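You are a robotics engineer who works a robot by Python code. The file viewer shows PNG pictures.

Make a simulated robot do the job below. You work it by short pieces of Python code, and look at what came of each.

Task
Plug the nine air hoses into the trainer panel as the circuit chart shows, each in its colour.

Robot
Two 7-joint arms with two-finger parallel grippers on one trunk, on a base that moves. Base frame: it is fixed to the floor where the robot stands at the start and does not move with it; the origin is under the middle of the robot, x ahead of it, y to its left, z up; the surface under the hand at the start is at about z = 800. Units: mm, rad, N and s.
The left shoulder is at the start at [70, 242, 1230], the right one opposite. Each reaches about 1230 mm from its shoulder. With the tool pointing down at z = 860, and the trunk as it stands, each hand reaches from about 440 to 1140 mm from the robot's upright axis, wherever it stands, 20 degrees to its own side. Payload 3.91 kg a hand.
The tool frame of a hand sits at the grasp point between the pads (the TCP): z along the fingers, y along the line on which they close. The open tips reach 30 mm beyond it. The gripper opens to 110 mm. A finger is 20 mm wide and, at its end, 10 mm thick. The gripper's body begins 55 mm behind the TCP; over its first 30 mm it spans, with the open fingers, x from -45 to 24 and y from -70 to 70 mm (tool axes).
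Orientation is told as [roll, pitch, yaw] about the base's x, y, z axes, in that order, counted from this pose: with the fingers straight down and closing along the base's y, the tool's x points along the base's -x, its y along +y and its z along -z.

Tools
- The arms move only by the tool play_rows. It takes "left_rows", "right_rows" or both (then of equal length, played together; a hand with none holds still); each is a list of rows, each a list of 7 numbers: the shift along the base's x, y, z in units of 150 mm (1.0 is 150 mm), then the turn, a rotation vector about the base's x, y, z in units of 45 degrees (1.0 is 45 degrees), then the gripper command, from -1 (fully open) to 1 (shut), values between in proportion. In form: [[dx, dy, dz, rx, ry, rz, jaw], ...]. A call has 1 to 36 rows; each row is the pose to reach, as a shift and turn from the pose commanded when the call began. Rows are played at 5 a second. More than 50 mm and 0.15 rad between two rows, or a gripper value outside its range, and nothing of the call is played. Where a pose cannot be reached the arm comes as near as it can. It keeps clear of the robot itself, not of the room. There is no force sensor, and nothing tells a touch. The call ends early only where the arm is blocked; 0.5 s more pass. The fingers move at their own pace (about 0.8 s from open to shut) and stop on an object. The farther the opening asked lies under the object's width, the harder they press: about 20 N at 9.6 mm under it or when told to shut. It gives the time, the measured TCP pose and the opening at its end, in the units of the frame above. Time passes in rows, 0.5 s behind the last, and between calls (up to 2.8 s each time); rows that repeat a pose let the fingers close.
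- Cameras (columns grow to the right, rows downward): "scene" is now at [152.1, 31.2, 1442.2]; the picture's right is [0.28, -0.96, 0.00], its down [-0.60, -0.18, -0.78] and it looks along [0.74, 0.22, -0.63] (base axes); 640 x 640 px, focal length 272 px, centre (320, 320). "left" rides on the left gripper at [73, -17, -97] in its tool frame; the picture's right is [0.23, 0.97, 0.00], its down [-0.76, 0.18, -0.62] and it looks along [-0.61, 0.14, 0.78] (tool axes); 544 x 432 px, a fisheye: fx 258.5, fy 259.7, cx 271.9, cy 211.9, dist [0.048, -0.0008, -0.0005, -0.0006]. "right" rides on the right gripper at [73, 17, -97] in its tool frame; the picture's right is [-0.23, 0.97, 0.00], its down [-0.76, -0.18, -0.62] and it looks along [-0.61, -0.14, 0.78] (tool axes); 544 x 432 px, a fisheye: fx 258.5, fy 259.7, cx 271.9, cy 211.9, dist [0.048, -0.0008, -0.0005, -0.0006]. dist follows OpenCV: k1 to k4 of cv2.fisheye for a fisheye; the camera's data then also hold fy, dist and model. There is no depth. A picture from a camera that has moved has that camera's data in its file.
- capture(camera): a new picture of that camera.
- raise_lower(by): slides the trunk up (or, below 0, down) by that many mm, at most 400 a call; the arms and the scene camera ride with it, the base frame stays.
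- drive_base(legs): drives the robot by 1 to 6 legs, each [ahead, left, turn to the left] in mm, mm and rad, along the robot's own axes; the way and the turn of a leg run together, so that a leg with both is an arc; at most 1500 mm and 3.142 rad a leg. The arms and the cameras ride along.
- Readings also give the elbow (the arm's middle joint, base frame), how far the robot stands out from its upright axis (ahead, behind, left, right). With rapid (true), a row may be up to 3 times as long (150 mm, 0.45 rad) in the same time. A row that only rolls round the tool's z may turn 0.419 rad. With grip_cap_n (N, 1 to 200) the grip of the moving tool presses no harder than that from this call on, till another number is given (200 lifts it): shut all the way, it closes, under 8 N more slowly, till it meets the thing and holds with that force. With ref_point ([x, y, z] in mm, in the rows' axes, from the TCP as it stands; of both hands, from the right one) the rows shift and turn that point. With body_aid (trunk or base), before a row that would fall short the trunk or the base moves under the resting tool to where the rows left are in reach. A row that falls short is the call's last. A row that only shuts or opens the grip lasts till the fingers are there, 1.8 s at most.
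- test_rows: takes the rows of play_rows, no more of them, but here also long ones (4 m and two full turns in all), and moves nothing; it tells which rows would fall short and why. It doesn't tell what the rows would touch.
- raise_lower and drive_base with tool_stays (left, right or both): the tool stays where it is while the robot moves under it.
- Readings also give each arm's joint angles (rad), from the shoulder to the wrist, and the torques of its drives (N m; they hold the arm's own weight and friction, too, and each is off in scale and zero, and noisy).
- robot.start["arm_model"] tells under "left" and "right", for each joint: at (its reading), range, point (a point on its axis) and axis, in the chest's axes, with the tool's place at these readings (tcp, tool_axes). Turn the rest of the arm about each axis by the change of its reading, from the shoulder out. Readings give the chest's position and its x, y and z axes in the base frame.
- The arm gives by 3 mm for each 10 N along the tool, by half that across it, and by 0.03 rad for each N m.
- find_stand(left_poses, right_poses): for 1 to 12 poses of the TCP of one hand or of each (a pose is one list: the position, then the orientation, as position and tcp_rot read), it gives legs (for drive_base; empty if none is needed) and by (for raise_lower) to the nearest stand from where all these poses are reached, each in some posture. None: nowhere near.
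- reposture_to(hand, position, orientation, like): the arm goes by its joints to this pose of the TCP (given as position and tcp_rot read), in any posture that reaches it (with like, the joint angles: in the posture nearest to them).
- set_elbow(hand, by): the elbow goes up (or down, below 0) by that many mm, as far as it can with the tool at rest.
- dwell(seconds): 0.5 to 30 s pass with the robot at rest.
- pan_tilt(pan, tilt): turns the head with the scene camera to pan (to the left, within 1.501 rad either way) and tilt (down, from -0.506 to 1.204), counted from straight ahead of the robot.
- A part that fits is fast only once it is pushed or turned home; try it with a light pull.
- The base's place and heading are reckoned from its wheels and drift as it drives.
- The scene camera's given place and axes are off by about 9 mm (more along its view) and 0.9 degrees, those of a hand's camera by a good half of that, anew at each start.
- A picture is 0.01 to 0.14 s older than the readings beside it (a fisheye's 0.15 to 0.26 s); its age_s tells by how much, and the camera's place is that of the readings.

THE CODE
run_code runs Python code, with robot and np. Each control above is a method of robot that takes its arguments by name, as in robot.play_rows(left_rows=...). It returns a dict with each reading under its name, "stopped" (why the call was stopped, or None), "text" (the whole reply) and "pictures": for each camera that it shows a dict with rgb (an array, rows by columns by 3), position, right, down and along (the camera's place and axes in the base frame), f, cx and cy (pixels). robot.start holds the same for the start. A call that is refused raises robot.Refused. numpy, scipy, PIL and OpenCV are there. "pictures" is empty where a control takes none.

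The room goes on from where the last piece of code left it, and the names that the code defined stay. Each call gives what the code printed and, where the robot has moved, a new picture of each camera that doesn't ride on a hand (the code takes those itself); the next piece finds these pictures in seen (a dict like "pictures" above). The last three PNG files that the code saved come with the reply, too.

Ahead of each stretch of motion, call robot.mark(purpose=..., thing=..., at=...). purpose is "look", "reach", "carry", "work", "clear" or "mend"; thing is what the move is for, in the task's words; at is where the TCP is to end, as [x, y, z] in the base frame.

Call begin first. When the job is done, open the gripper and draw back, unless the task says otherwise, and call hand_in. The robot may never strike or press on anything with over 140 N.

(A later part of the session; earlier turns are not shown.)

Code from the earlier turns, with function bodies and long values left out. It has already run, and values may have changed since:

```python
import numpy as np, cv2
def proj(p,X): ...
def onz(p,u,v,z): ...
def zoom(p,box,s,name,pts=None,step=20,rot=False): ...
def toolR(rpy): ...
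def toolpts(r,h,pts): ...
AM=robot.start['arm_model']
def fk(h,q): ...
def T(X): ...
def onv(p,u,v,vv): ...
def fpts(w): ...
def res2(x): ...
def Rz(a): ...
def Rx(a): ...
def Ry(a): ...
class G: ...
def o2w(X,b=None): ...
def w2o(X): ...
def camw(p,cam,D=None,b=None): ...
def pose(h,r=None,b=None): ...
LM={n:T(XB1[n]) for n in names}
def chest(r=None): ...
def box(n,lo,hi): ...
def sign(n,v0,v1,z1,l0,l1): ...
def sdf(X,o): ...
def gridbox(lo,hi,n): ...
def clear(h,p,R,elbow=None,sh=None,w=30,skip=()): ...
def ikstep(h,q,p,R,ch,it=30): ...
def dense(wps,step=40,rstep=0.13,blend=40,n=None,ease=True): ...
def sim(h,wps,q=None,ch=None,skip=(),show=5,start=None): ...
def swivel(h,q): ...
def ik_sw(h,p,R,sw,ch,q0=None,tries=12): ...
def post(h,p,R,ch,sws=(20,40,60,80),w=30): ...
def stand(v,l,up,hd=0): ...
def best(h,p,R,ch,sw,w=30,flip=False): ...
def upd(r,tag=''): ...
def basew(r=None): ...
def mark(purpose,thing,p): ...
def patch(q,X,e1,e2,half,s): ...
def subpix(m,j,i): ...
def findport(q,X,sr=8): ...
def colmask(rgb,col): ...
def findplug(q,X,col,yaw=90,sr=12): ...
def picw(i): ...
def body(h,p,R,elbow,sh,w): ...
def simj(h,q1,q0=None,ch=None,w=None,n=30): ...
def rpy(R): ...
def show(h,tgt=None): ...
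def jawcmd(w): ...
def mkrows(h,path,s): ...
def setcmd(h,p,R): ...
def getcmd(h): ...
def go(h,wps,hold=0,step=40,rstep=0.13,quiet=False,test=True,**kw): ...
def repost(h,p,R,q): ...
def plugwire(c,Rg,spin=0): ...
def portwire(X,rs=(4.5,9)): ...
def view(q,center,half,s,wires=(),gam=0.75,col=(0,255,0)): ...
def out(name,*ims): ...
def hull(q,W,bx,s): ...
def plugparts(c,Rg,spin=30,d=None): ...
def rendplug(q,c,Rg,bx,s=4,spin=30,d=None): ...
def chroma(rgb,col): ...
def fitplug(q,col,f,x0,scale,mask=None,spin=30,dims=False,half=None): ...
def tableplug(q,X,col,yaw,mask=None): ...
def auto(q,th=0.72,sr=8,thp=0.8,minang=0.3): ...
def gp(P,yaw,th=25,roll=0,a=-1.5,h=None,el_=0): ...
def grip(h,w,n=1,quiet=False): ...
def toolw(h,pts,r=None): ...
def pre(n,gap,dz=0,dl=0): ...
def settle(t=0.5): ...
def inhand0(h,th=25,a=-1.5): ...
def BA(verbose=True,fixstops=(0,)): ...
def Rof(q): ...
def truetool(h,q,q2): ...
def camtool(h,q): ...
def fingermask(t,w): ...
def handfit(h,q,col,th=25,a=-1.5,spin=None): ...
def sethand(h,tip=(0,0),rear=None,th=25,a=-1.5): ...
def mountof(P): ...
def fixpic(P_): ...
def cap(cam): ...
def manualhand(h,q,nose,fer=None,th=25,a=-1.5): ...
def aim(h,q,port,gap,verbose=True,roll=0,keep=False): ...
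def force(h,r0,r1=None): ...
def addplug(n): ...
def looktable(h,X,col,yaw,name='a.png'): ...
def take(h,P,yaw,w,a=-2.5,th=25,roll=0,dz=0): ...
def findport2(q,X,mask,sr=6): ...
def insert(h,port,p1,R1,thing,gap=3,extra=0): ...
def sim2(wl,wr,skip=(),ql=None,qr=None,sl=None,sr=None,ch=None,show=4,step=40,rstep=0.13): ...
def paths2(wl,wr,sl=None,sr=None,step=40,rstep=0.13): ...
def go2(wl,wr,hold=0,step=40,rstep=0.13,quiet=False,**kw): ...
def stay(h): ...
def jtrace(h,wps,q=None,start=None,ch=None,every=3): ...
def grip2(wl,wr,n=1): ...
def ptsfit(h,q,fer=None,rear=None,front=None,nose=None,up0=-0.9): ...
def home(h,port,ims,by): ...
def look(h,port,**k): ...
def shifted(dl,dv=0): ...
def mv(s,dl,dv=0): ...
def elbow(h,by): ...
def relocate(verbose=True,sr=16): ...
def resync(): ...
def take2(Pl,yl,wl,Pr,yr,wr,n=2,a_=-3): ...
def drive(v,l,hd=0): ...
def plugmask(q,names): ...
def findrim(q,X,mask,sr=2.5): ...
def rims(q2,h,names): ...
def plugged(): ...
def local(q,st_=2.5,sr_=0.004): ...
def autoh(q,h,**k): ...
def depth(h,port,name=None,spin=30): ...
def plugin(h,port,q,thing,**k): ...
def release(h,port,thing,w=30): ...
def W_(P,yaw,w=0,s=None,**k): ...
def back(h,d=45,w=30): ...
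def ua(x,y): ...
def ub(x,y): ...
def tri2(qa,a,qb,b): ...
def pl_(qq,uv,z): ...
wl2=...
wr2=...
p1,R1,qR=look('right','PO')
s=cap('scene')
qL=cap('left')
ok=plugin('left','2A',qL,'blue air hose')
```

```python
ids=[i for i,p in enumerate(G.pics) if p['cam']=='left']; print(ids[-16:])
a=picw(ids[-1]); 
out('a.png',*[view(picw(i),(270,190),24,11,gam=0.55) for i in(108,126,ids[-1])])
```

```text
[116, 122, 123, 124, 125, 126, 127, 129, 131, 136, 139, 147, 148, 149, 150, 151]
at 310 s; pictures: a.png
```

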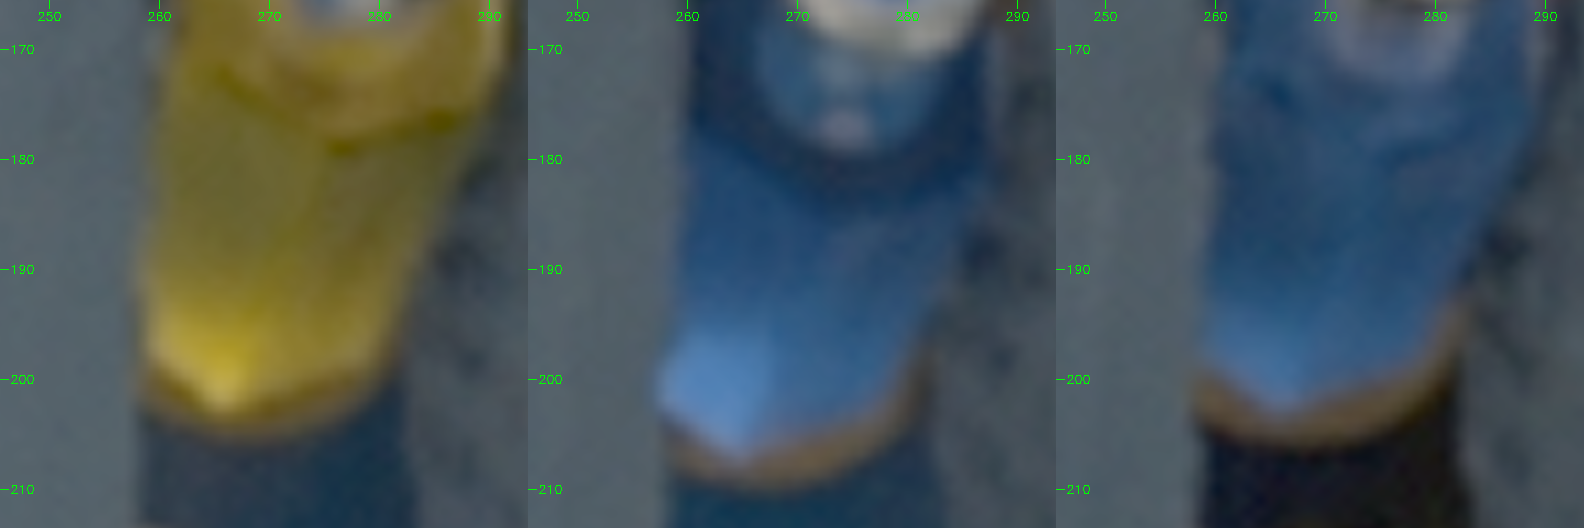

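```python
release('left','2A','blue air hose')
l0=basew()[1]; print(basew())
wl0=[back('left'),W_([840,-270,1150],15,50),W_([860,60,1150],65,104)]
wr0=[back('right'),W_([845,-575,1150],-15,50),W_([860,-520,1150],-55,104)]
r0=sim2(wl0,wr0,show=5,step=48)
A=LM['Y3l']; B=LM['Y3r']
for L in(300,400,500,600,720):
    d=L-l0; ch=shifted(d,4); print('--- stand',L)
    sl=mv(r0[2],d,4); sr=mv(r0[3],d,4)
    wl=[W_(A+[-80,-30,250],88,104),W_(A+[-52,0,40],90,104),W_(A+[-42,0,0],90,104)]
    wr=[W_(B+[-75,-10,300],-88,104),W_(B+[-52,0,40],-90,104),W_(B+[-42,0,0],-90,104)]
    r=sim2(wl,wr,ql=r0[0],qr=r0[1],sl=sl,sr=sr,ch=ch,show=8,skip=('wall','table'))
```

```text
rims ['1A', 'Z', '1P', '1B', 'Y', '2A'] ports ['2B']
[ 1.60802975e+02 -1.98970907e+02 -6.63195842e-03]
left q [ 1.6   0.86 -1.87  2.06 -1.99  1.63 -0.75] err 0.2 lim 0.37 | finger/plug2A 7@0, finger/valve 11@0, finger/plug2P 16@0, housing/top 17@0, housing/gadget 35@0
right q [ 1.63  0.93 -1.89  2.09 -2.06  1.56 -0.97] err 0.2 lim 0.33 | finger/plugPO 6@0, finger/top 9@0, housing/gadget 21@0, finger/gadget 25@0, finger/plate 40@0
rows 13 arm-arm (133, 'wrist', 'wrist', 4) plug distance 297 576
--- stand 300
left q [ 1.16  0.91 -1.97  0.89 -1.83  0.91 -1.29] err 0.1 lim 0.38 | finger/table 3@22, housing/wall 4@22, finger/wall 4@22, wrist/wall 8@22, flange/wall 29@22, cam/wall 35@22, forearm/wall 56@22, housing/table 70@22
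right q [ 1.13 -0.15 -1.89  0.84 -1.96  1.5  -0.42] err 0.1 lim 0.2 | finger/table 3@22, housing/wall 8@22, finger/wall 8@22, wrist/wall 12@22, flange/wall 33@22, cam/wall 39@22, forearm/wall 48@22, forearm/AIR 49@22
rows 23 arm-arm (289, 'cam', 'cam', 0) plug distance 577 653
--- stand 400
left q [ 1.2   0.91 -1.98  1.09 -1.96  0.99 -1.06] err 0.2 lim 0.38 | finger/table 3@19, housing/wall 4@19, finger/wall 4@19, wrist/wall 8@19, flange/wall 29@19, cam/wall 35@19, forearm/wall 55@19, housing/table 70@19
right q [ 1.16  0.05 -1.9   1.07 -1.98  1.49 -0.38] err 0.2 lim 0.22 | finger/table 3@19, housing/wall 8@19, finger/wall 8@19, wrist/wall 12@19, flange/wall 33@19, cam/wall 39@19, forearm/wall 46@19, forearm/AIR 59@19
rows 20 arm-arm (289, 'cam', 'cam', 0) plug distance 578 653
--- stand 500
left q [ 1.21  0.87 -1.97  1.23 -2.03  1.09 -0.89] err 0.2 lim 0.38 | finger/table 3@17, housing/wall 4@17, finger/wall 4@17, wrist/wall 8@17, flange/wall 29@17, cam/wall 35@17, forearm/wall 54@17, housing/table 70@17
right q [ 1.18  0.22 -1.91  1.22 -2.01  1.46 -0.39] err 0.2 lim 0.24 | finger/table 3@17, housing/wall 8@17, finger/wall 8@17, wrist/wall 12@17, flange/wall 33@17, cam/wall 39@17, forearm/wall 46@17, forearm/AIR 63@17
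rows 18 arm-arm (289, 'cam', 'cam', 0) plug distance 578 653
--- stand 600
left q [ 1.21  0.8  -1.96  1.32 -2.06  1.17 -0.75] err 0.2 lim 0.38 | finger/table 3@14, housing/wall 4@14, finger/wall 4@14, wrist/wall 8@14, flange/wall 29@14, cam/wall 35@14, forearm/wall 52@14, housing/table 70@14
right q [ 1.19  0.37 -1.92  1.31 -2.04  1.43 -0.43] err 0.2 lim 0.29 | finger/table 3@14, housing/wall 8@14, finger/wall 8@14, wrist/wall 12@14, flange/wall 33@14, cam/wall 39@14, forearm/wall 48@14, forearm/AIR 62@14
rows 15 arm-arm (289, 'cam', 'cam', 0) plug distance 579 653
--- stand 720
left q [ 1.21  0.69 -1.94  1.38 -2.08  1.27 -0.61] err 0.2 lim 0.38 | finger/table 3@13, housing/wall 4@13, finger/wall 4@13, wrist/wall 8@13, flange/wall 29@13, cam/wall 35@13, forearm/wall 49@13, housing/table 70@13
right q [ 1.21  0.54 -1.93  1.37 -2.07  1.36 -0.51] err 0.2 lim 0.33 | finger/table 3@13, housing/wall 8@13, finger/wall 8@13, wrist/wall 12@13, flange/wall 33@13, cam/wall 39@13, forearm/wall 50@13, forearm/AIR 58@13
rows 14 arm-arm (290, 'cam', 'cam', 0) plug distance 580 653
at 311 s; pictures: scene, c.png
```

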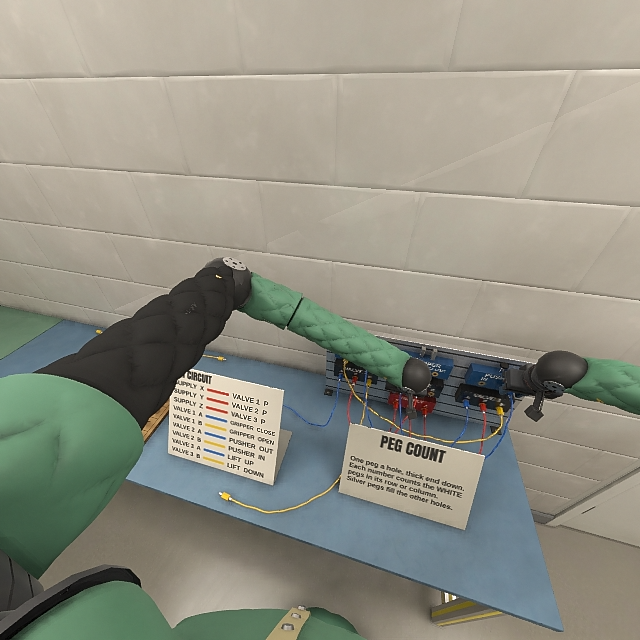

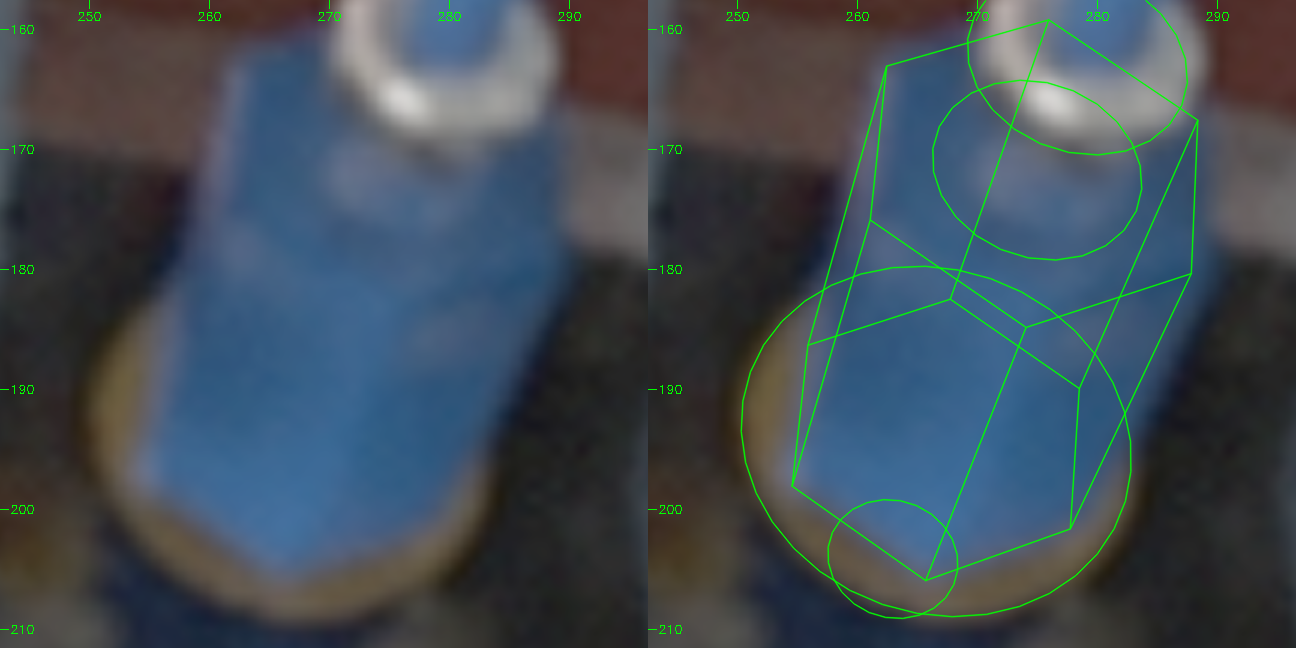

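```python
mark('clear','blue air hose',wl0[-1][0])
go2(wl0,wr0,step=48)
d=450-basew()[1]
mark('reach','yellow air hose',wl0[-1][0]+[0,d,0])
drive(170,450)
s,pl,pr=relocate(sr=20)
pts=[proj(s,LM[n]) for n in['h1','h2','h3','h4','sc1','sc2','sc3','sc4','sc5','airTL','airBL','airTR','airBR','Y3l','Y3r','B2l']]
zoom(s,(160,310,560,600),3.6,'a.png',pts=np.array(pts)); out('b.png',pl['rgb'],pr['rgb'])
```

```text
left t=315.4 p=[ 854.    48.4 1175.8] w=103.5 q=[ 1.6   0.85 -1.86  2.08 -1.99  1.65 -0.73] sw=10 elbow=[ 619.  424. 1481.] trunk=1478.4 err=[ 0.   1.3 -0.1] [0.2  0.19 0.06]
right t=315.4 p=[ 853.2 -507.3 1177.2] w=104.2 q=[ 1.64  0.95 -1.9   2.1  -2.06  1.55 -0.97] sw=11 elbow=[ 568. -864. 1490.] trunk=1478.4 err=[1.3 1.1 1.3] [-0.07 -0.17 -0.16]
base [1.76592e+02 4.52106e+02 1.10000e-02]
scene 153 Y3l:0.97[-1.2 10.  -0.9] Y3r:0.97[3.6 8.8 2.6]
left 154 
right 155 
base [171.408 451.86    0.   ] n 2 rms px 0.06
at 320 s; pictures: scene, a.png, b.png
```

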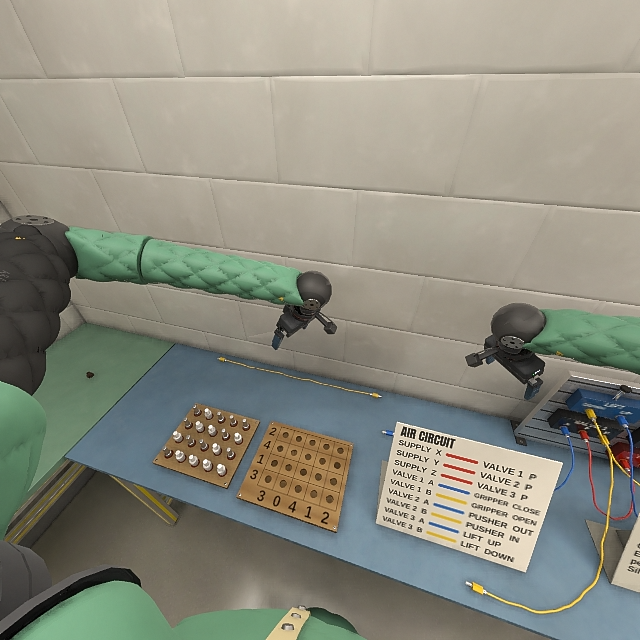

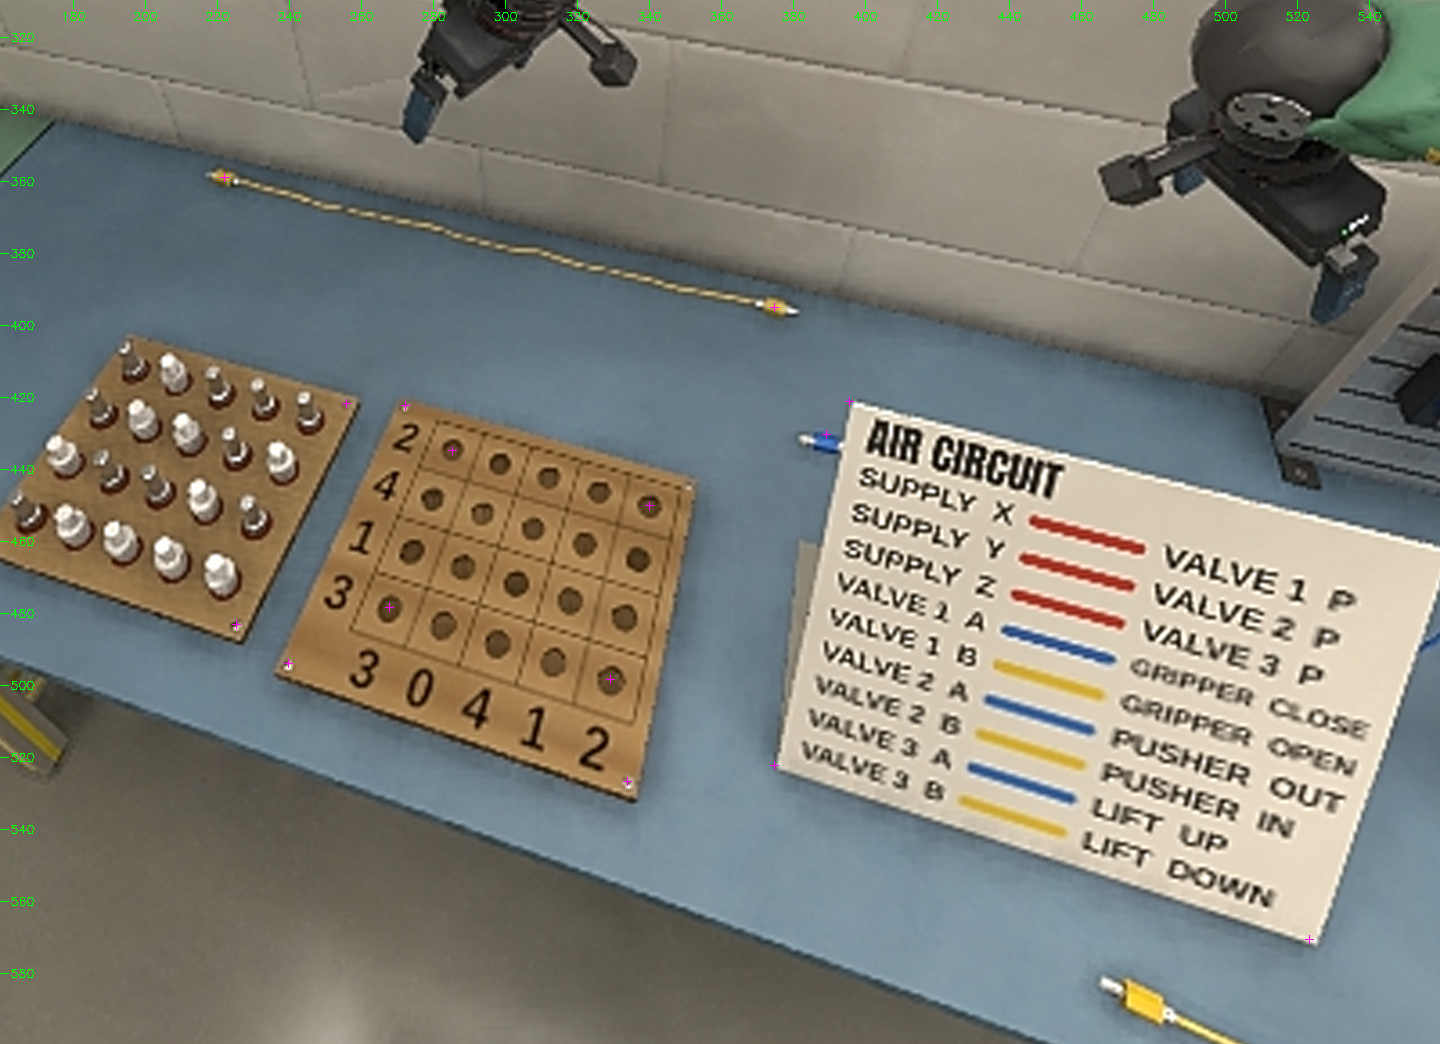

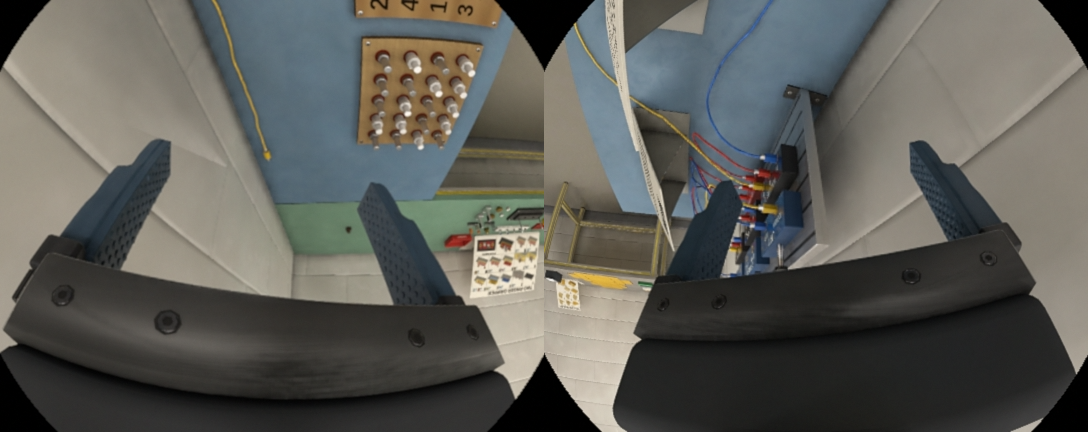

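```python
A=LM['Y3l']; B=LM['Y3r']
wl=[W_([890,1030,1060],86,104),W_([920,A[1]-3,900],90,104),W_([932,A[1],847],90,104)]
wr=[W_([895,410,1110],-86,104),W_([920,B[1],910],-90,104),W_([932,B[1],847],-90,104)]
r=sim2(wl,wr,show=6)
mark('reach','yellow air hose',gp(A+[-42,0,0],90)[0])
go2(wl,wr,hold=2); resync()
Pl,yl=looktable('left',A,'Y',90,'a.png'); iL=len(G.pics)-1; Pr,yr=looktable('right',B,'Y',-90,'b.png'); iR=len(G.pics)-1
```

```text
left q [ 1.26  0.97 -1.98  1.32 -2.04  1.1  -0.93] err 0.1 lim 0.37 | housing/wall 21@16, finger/wall 21@16, wrist/wall 25@16, finger/table 42@16, flange/wall 46@16, cam/wall 52@16
right q [ 1.21  0.2  -1.9   1.3  -1.98  1.52 -0.32] err 0.2 lim 0.24 | housing/wall 21@16, finger/wall 21@16, wrist/wall 25@16, finger/table 42@16, flange/wall 46@16, cam/wall 52@16
rows 17 arm-arm (288, 'cam', 'cam', 0) plug distance 577 653
left t=325.0 p=[ 933.  1085.9  872.2] w=103.5 q=[ 1.27  0.98 -1.97  1.36 -2.06  1.12 -0.9 ] sw=26 elbow=[ 552. 1128. 1367.] trunk=1477.3 err=[ 1.   2.3 -0.7] [-0.08  0.1   0.08]
right t=325.0 p=[933.9 454.4 872.8] w=104.2 q=[ 1.22  0.22 -1.89  1.33 -2.    1.52 -0.31] sw=6 elbow=[ 740.  125. 1283.] trunk=1477.3 err=[ 1.9 -0.1 -0.1] [-0.1  -0.1   0.29]
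plug [ 989.4 1099.3  807. ] yaw 89.8 cost 0.62 moved [-1.4  1.5 -0.1]
plug [987.  439.1 807. ] yaw -90.3 cost 0.6 moved [-0.1 -1.1 -0.2]
at 325 s; pictures: scene, a.png, b.png
```

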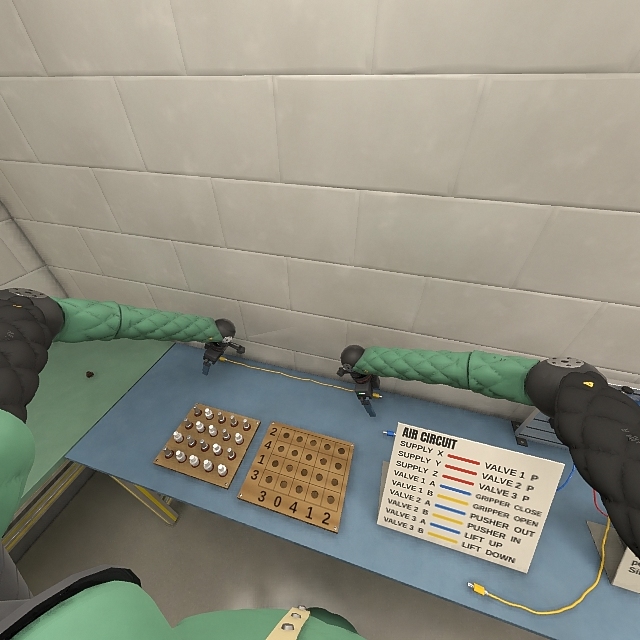

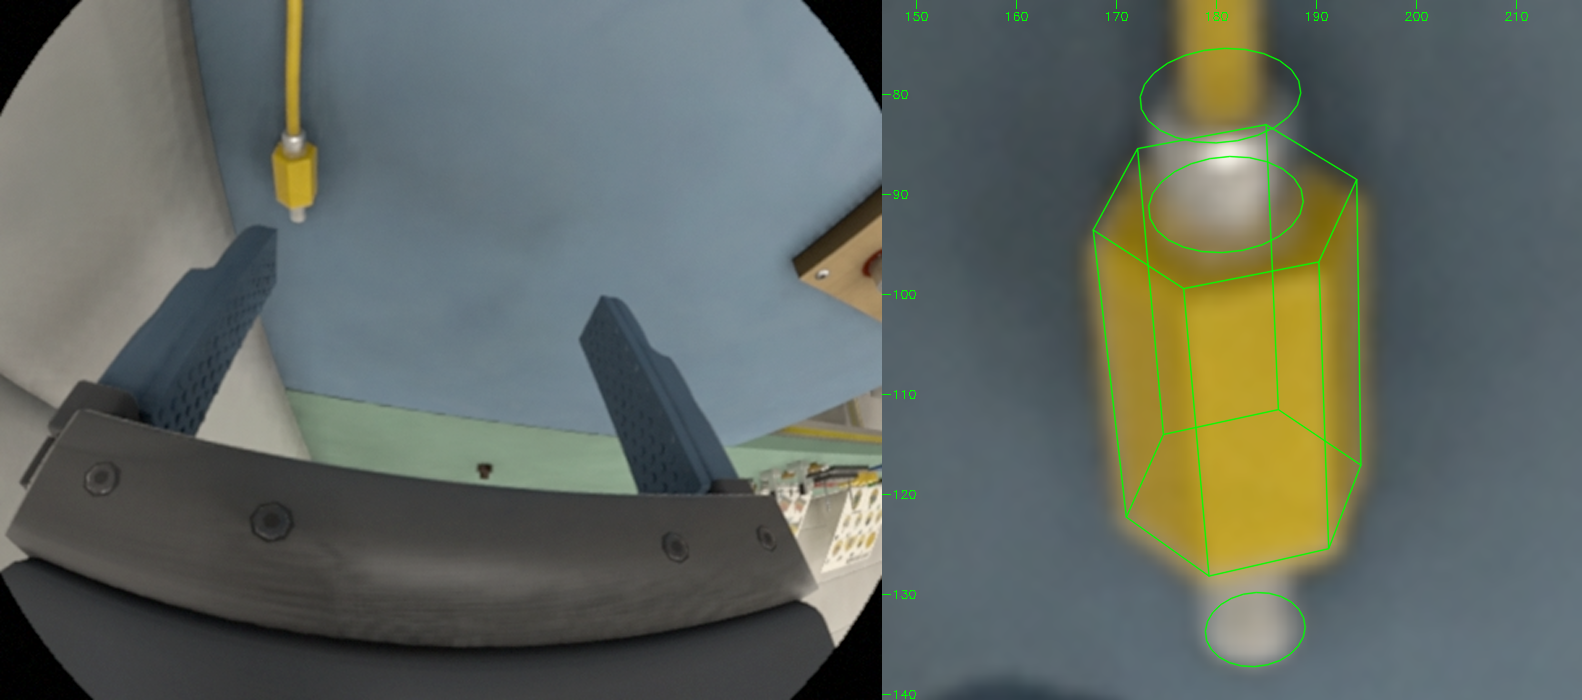

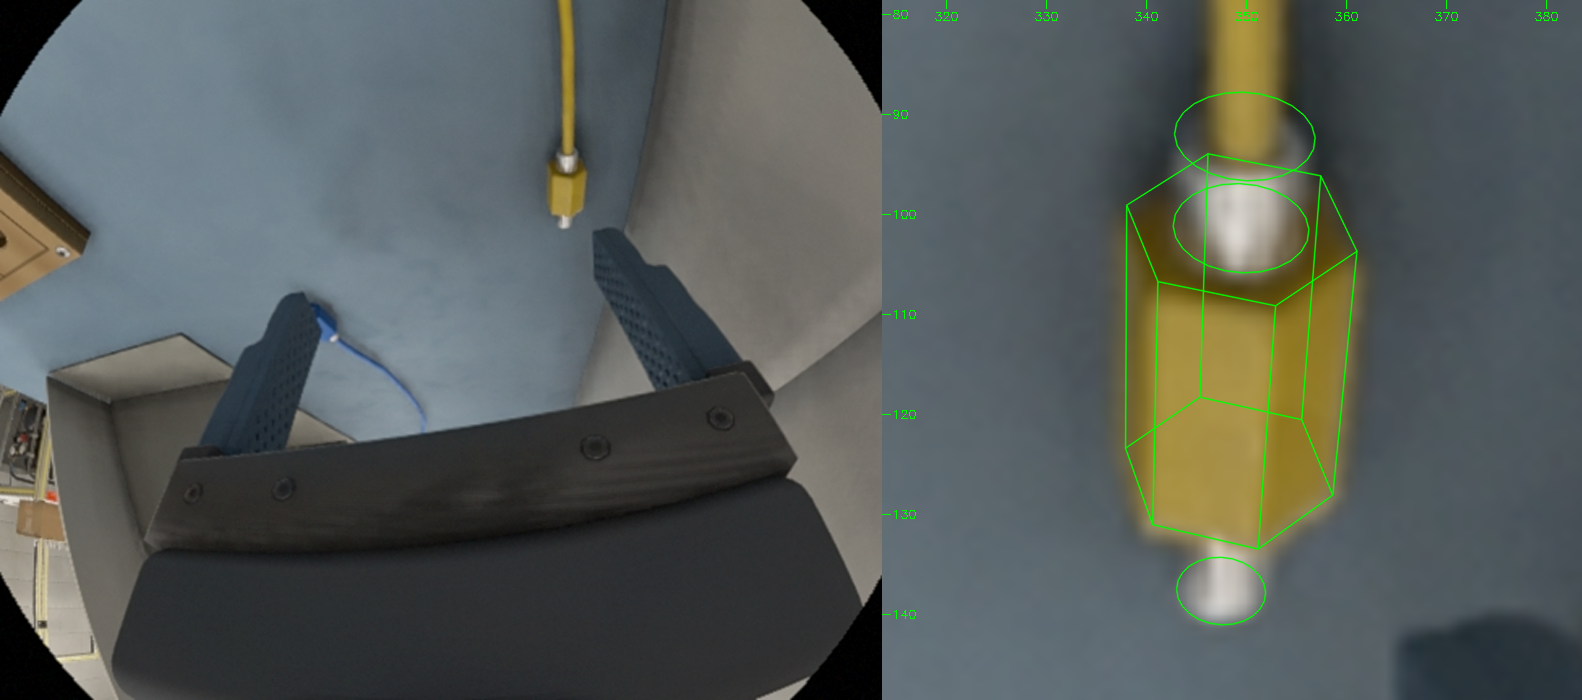

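```python
qa,qb=picw(iL),picw(iR)
print([np.round(onz(qa,x/1.621,y/1.621,799.6)[:2],1) for x,y in[(190,0),(205,100),(232,222),(265,330),(285,390)]])
print([np.round(onz(qb,x/1.621,y/1.621,799.6)[:2],1) for x,y in[(668,0),(652,120),(628,230),(597,330)]])
def wl_(q,v,l0,l1,z=799.6): return np.array([[v,l,z] for l in np.linspace(l0,l1,12)])
out('a.png',view(qa,(130,110),100,3.5,[wl_(qa,1019,1000,1400)],gam=0.6),view(qb,(410,110),100,3.5,[wl_(qb,1019,200,560)],gam=0.6))
```

```text
[array([1023.8, 1040.3]), array([1024.4, 1077.2]), array([1025.2, 1142.5]), array([1025.2, 1250.4]), array([1026.5, 1372.7])]
[array([1023.8,  511.1]), array([1025. ,  461.1]), array([1025.3,  392.3]), array([1022.7,  278.3])]
at 325 s; pictures: a.png
```

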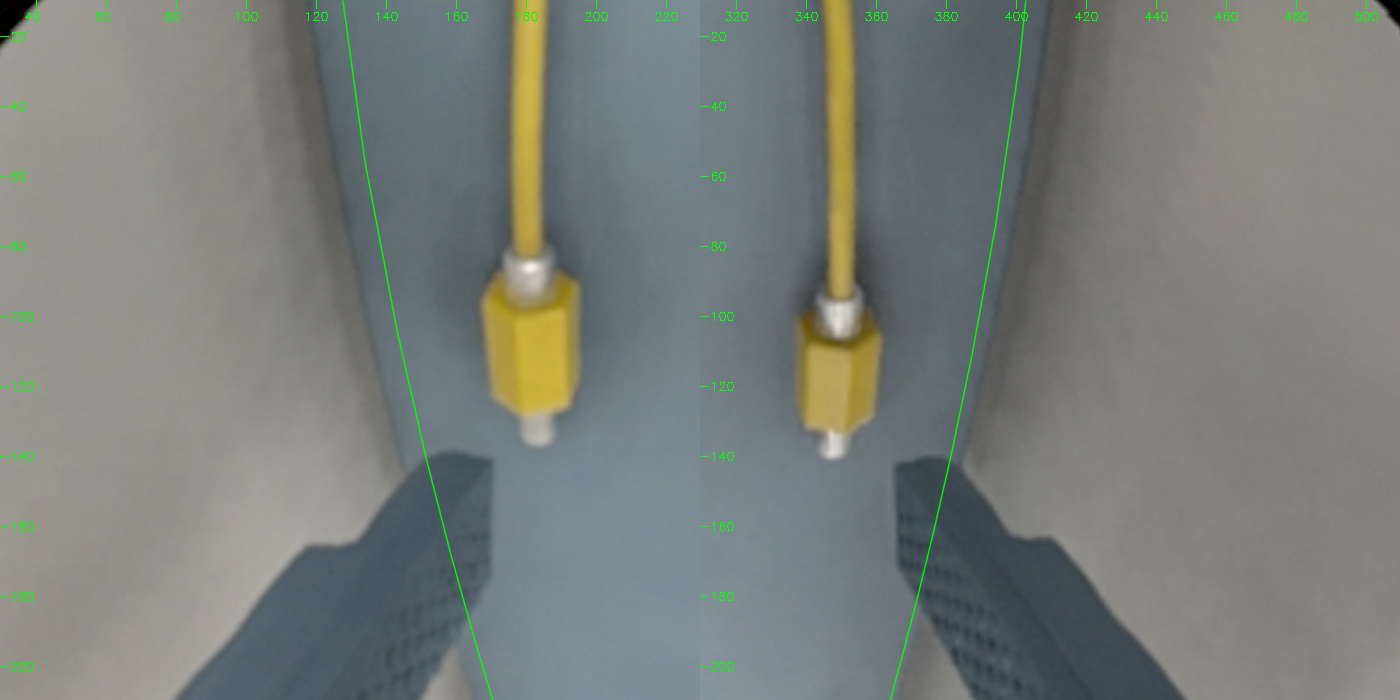

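```python
Cl=Pl+[11.3-51.75,0,0]; Cr=Pr+[11.3-52.1,0,0]; print(Cl,Cr)
wl=[W_(Cl+[0,0,24],90,104,a=-3.5),W_(Cl+[0,0,12],90,104,s=.4,a=-3.5),W_(Cl,90,104,s=.4,a=-3.5)]
wr=[W_(Cr+[0,0,24],-90,104,a=-3.5),W_(Cr+[0,0,12],-90,104,s=.4,a=-3.5),W_(Cr,-90,104,s=.4,a=-3.5)]
sim2(wl,wr,show=8)
r0=G.last
go2(wl,wr)
print(force('left',r0)[0],force('right',r0)[0])
ql=cap('left'); qr=cap('right'); out('a.png',view(ql,(160,150),90,4),view(qr,(380,150),90,4))
```

```text
[ 948.98891402 1099.31492967  807.        ] [946.22918289 439.10774618 807.        ]
left q [ 1.21  0.9  -1.97  1.21 -2.03  1.06 -0.94] err 0.1 lim 0.6 | finger/table 2@3, housing/wall 4@1, finger/wall 4@1, wrist/wall 8@1, flange/wall 29@1, cam/wall 35@1, forearm/wall 54@3, housing/table 70@3
right q [ 1.17  0.17 -1.9   1.19 -2.    1.47 -0.37] err 0.1 lim 0.5 | finger/table 2@3, housing/wall 7@1, finger/wall 7@1, wrist/wall 11@1, flange/wall 32@1, cam/wall 38@1, forearm/wall 44@1, forearm/AIR 68@3
rows 4 arm-arm (325, 'upper', 'upper', 0) plug distance 652 652
left t=326.8 p=[ 949.1 1085.   832. ] w=103.5 q=[ 1.21  0.92 -1.96  1.24 -2.04  1.07 -0.93] sw=27 elbow=[ 569. 1102. 1340.] trunk=1477.3 err=[ 0.1  1.9 -0.9] [-0.08  0.1   0.08]
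right t=326.8 p=[947.7 454.5 832.2] w=104.2 q=[ 1.18  0.18 -1.91  1.22 -2.01  1.47 -0.35] sw=7 elbow=[ 732.  147. 1261.] trunk=1477.3 err=[ 1.5 -0.8 -0.7] [-0.1  -0.1   0.29]
[ 1.2  0.7 -0.2] [-0.  -0.1 -0.7]
at 327 s; pictures: scene, a.png
```

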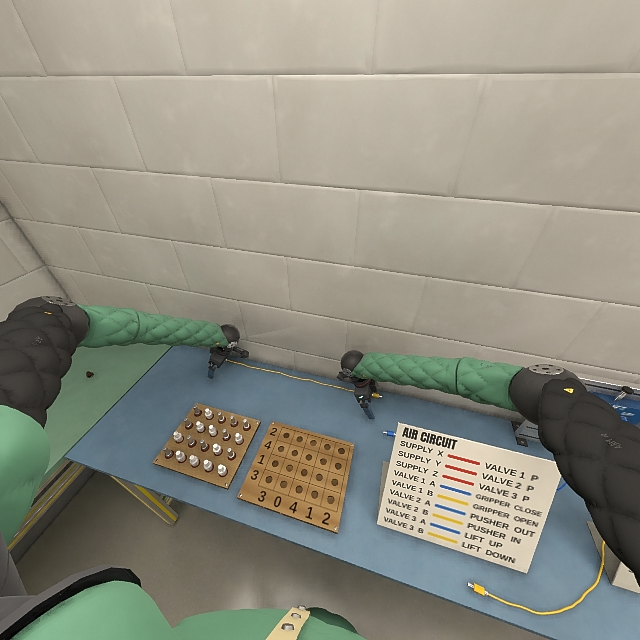

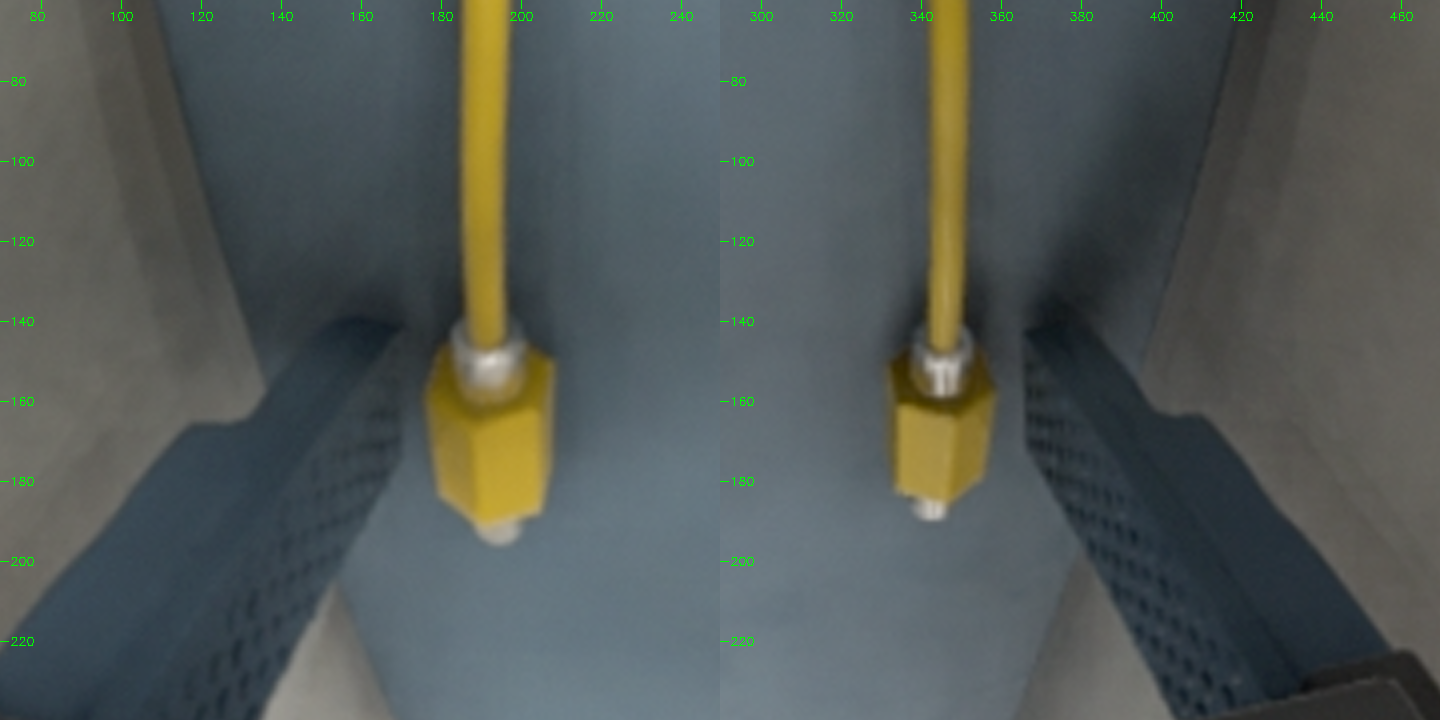

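```python
r=grip2(0,0,1)
ql=cap('left'); qr=cap('right'); out('a.png',view(ql,(272,185),38,9,gam=0.55),view(qr,(272,185),38,9,gam=0.55)); out('b.png',ql['rgb'],qr['rgb'])
G.still.discard('Y3l'); G.still.discard('Y3r')
```

```text
widths 15.1 14.9
at 328 s; pictures: scene, a.png, b.png
```

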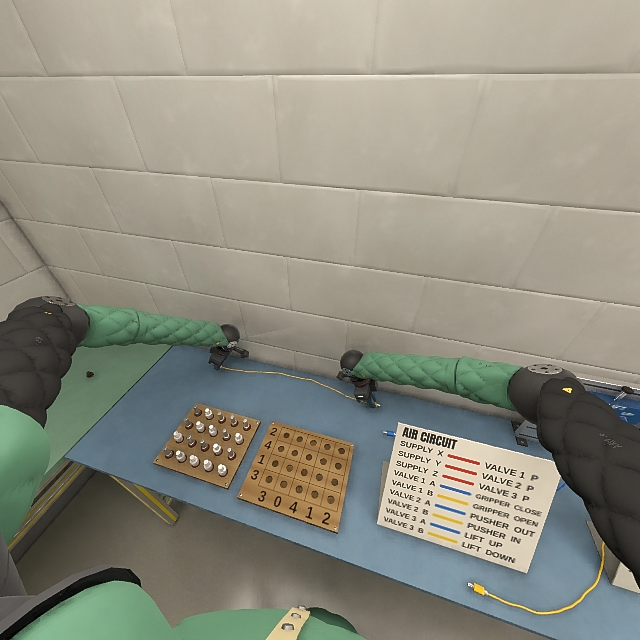

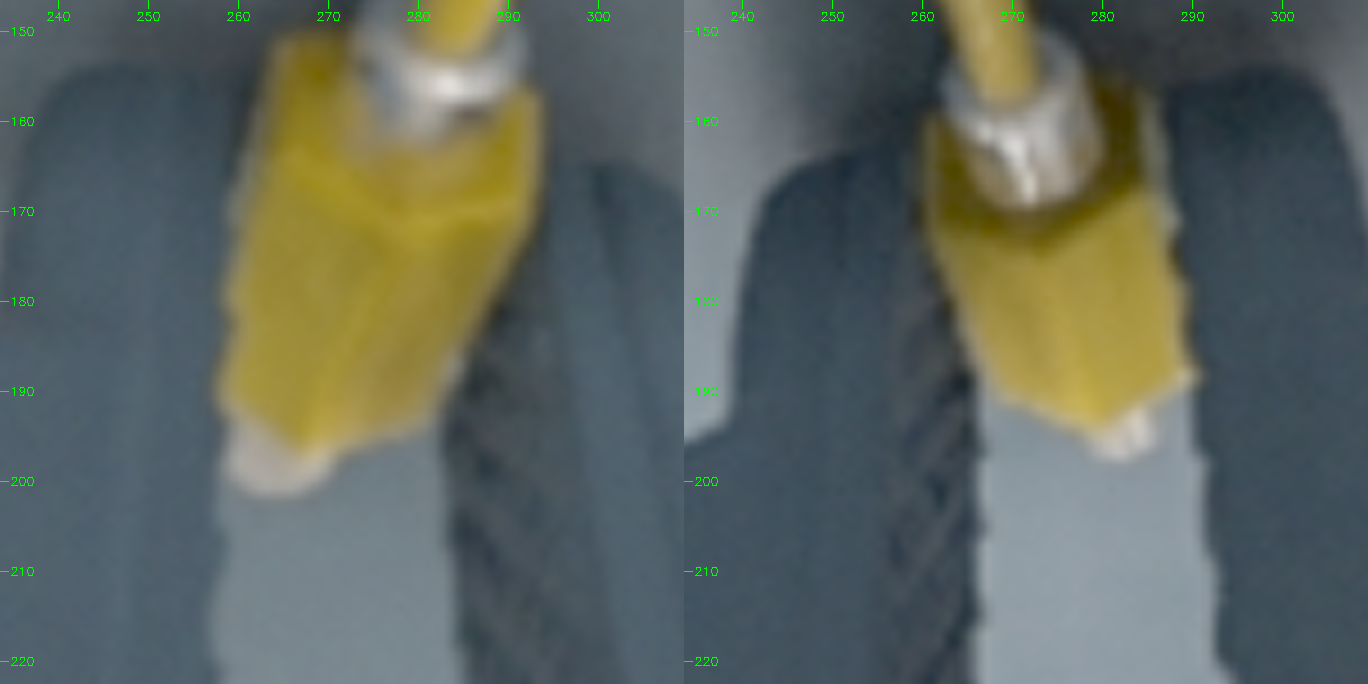

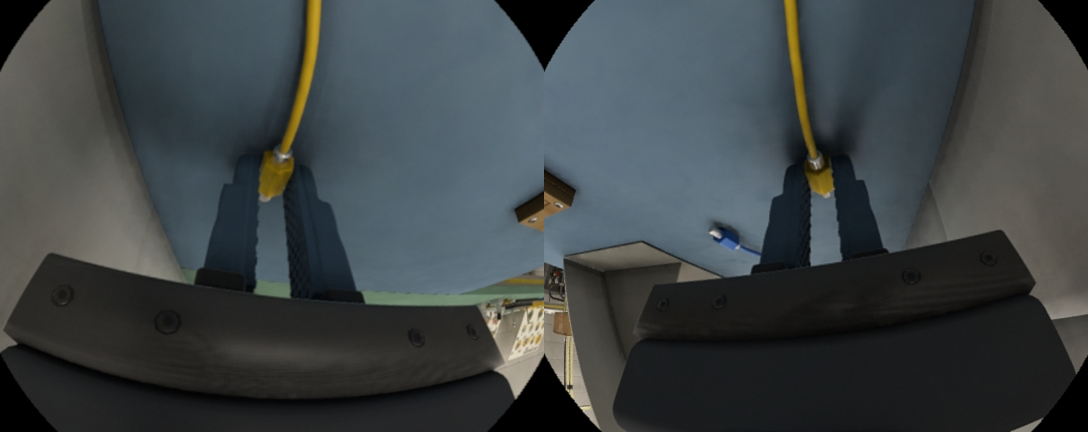

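```python
ptsfit('left',ql,(282.3,158.6),(278.8,173.2),(268,197.2),(264.7,201.6))
ptsfit('right',qr,(270.2,161.3),(273,174.9),(279.5,194.7),(282,197.8))
```

```text
fwd,side,up,yaw,pitch,spin [-2.3  0.4 -1.3 -0.2 -0.8 -3.7] cost 3.5
fwd,side,up,yaw,pitch,spin [ 0.2 -0.4 -1.2 -0.8 -1.3  2.6] cost 3.2
at 328 s; pictures: none, as the robot has not moved
```

```python
pl_c,Rl=getcmd('left'); pr_c,Rr=getcmd('right')
mark('reach','yellow air hose',pl_c+[0,-6,0])
grip2(20,20,1)
go2([(pl_c+[0,-6,0],Rl,20)],[(pr_c+[0,3.5,0],Rr,20)],step=6)
grip2(0,0,1)
ql=cap('left'); qr=cap('right'); out('a.png',view(ql,(272,185),38,9,gam=0.55),view(qr,(272,185),38,9,gam=0.55))
```

```text
widths 19.7 20.0
left t=329.2 p=[ 949.4 1079.8  834. ] w=19.7 q=[ 1.22  0.92 -1.96  1.25 -2.05  1.08 -0.91] sw=27 elbow=[ 571. 1105. 1341.] trunk=1477.3 err=[0.4 2.6 1.1] [-0.19 -0.26  0.09]
right t=329.2 p=[946.8 459.3 833.2] w=20.0 q=[ 1.18  0.18 -1.91  1.22 -2.01  1.48 -0.35] sw=7 elbow=[ 731.  150. 1259.] trunk=1477.3 err=[0.5 0.5 0.3] [-0.38 -0.21  0.17]
widths 14.7 14.7
at 330 s; pictures: scene, a.png
```

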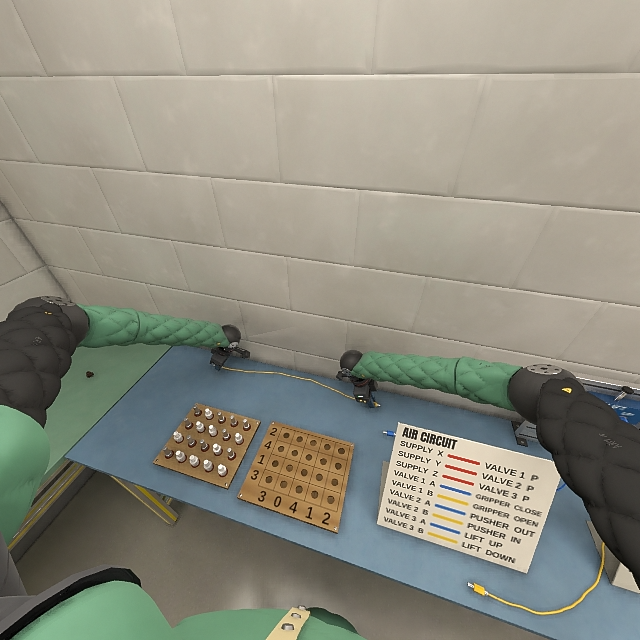

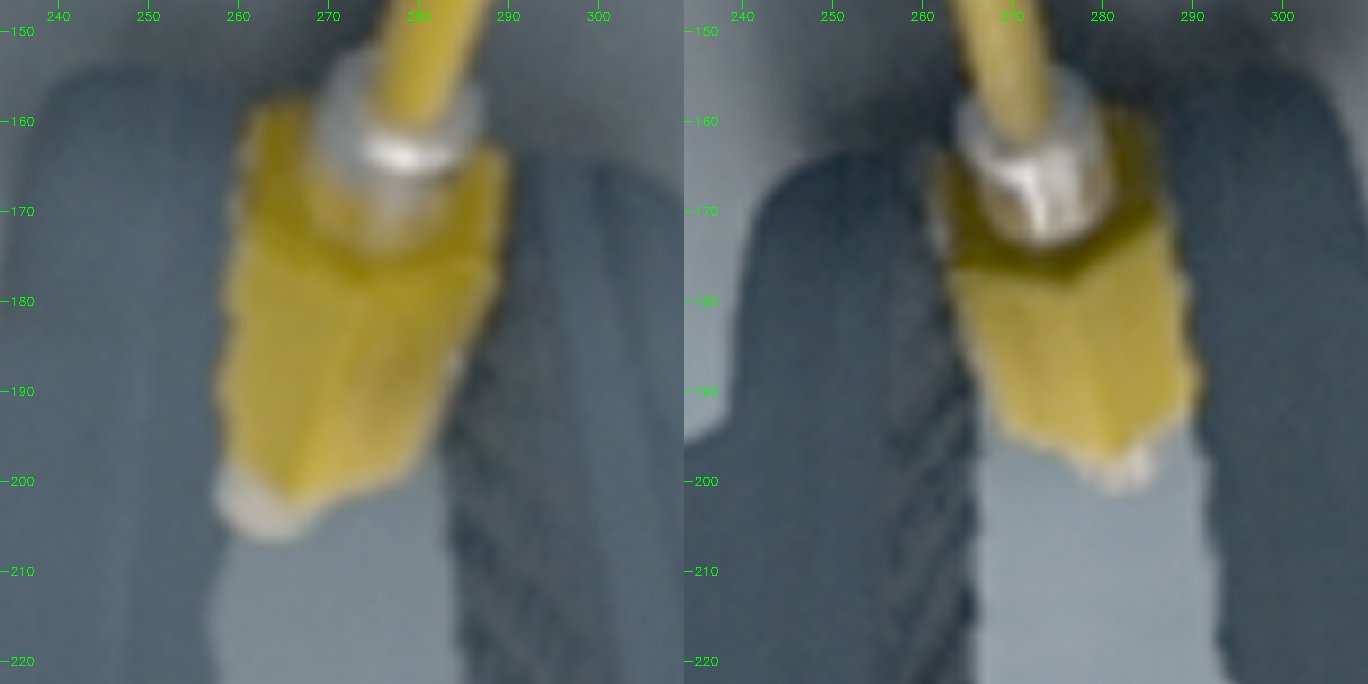

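```python
ptsfit('left',ql,(278,166.3),(275,179.6),(266,203.2),(263,206.8)); HL=(G.hand['left'],G.spin)
ptsfit('right',qr,(271.5,165),(275.3,178),(281.5,197.8),(282.3,201.3)); HR=(G.hand['right'],G.spin)
s=cap('scene')
print('B2l',tableplug(cap('right'),np.array([850,375,807.]),'B',90))
print(AM['left']['range'])
B2=np.array([850,375,807.])
for v in(166,190):
  for L in(-196,-100,-40,0,40,100,160):
    ch=stand(v,L,240)
    print(v,L,'B2l',[best('left',*gp(B2,90),ch,sw).split(']')[-1] for sw in(10,25,40,55)],'| GC',best('left',*gp(pre('GC',-14),0),ch,15),'| 2B',best('left',*gp(pre('2B',-14),0),ch,15))
```

```text
fwd,side,up,yaw,pitch,spin [ 2.8  0.3 -0.8  0.6 -0.3 -2.5] cost 1.4
fwd,side,up,yaw,pitch,spin [ 3.1 -0.4 -0.6 -1.  -0.4 -2.2] cost 2.5
B2l (array([850.28884716, 377.26515372, 807.        ]), np.float64(95.13615676205826), np.float64(0.8730347500922113))
[[-1.15192, 2.96706], [-0.40143, 2.56563], [-2.56563, 2.56563], [0.03491, 2.51327], [-2.86234, 2.86234], [-2.00713, 2.00713], [-3.00197, 3.00197]]
166 -196 B2l [' AIR -29', ' AIR -8', ' AIR 13', 'none'] | GC [ 1.5  0.1 -2.   1.7 -2.1  1.2 -1.4] gadget 114 | 2B [ 1.4  0.1 -2.   1.5 -2.2  1.1 -1.4] gadget 68
166 -100 B2l [' AIR -23', ' AIR 2', ' AIR 23', 'none'] | GC [ 1.5 -0.1 -2.   1.5 -2.1  1.2 -1.4] gadget 114 | 2B [ 1.4 -0.1 -2.   1.3 -2.1  1.1 -1.4] gadget 68
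166 -40 B2l [' AIR -17', ' AIR 9', ' AIR 29', 'none'] | GC [ 1.5 -0.2 -1.9  1.4 -2.   1.2 -1.4] gadget 114 | 2B [ 1.4 -0.2 -2.   1.2 -2.1  1.1 -1.4] gadget 69
166 0 B2l [' AIR -12', ' AIR 14', ' AIR 33', 'none'] | GC [ 1.5 -0.2 -1.9  1.3 -2.   1.2 -1.5] gadget 115 | 2B [ 1.4 -0.3 -2.   1.1 -2.1  1.1 -1.5] gadget 71
166 40 B2l [' AIR -7', ' AIR 19', ' AIR 36', 'none'] | GC [ 1.5 -0.3 -2.   1.1 -2.   1.2 -1.5] gadget 115 | 2B [ 1.4 -0.4 -2.   1.  -2.   1.1 -1.5] gadget 72
166 100 B2l [' AIR 2', ' AIR 26', ' AIR 41', 'none'] | GC none | 2B none
166 160 B2l [' AIR 11', ' AIR 32', ' AIR 45', 'none'] | GC none | 2B none
190 -196 B2l [' AIR -29', ' AIR -6', ' AIR 16', 'none'] | GC [ 1.5  0.1 -2.   1.7 -2.1  1.2 -1.4] gadget 113 | 2B [ 1.4  0.1 -2.   1.6 -2.2  1.2 -1.3] gadget 66
190 -100 B2l [' AIR -22', ' AIR 5', ' AIR 26', 'none'] | GC [ 1.5 -0.  -2.   1.5 -2.1  1.2 -1.4] gadget 113 | 2B [ 1.4 -0.1 -2.   1.4 -2.2  1.2 -1.4] gadget 66
190 -40 B2l [' AIR -14', ' AIR 13', ' AIR 32', 'none'] | GC [ 1.5 -0.2 -2.   1.4 -2.   1.2 -1.4] gadget 113 | 2B [ 1.4 -0.2 -2.   1.3 -2.1  1.2 -1.4] gadget 68
190 0 B2l [' AIR -9', ' AIR 18', ' AIR 37', 'none'] | GC [ 1.5 -0.2 -2.   1.3 -2.   1.2 -1.4] gadget 113 | 2B [ 1.4 -0.3 -2.   1.2 -2.1  1.1 -1.4] gadget 69
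190 40 B2l [' AIR -3', ' AIR 23', ' AIR 40', 'none'] | GC [ 1.5 -0.3 -2.   1.2 -2.   1.2 -1.5] gadget 114 | 2B [ 1.4 -0.4 -2.   1.  -2.   1.1 -1.5] gadget 70
190 100 B2l [' AIR 7', ' AIR 30', ' AIR 46', 'none'] | GC none | 2B none
190 160 B2l [' AIR 16', ' AIR 37', ' AIR 50', 'none'] | GC none | 2B none
at 330 s; pictures: none, as the robot has not moved
```

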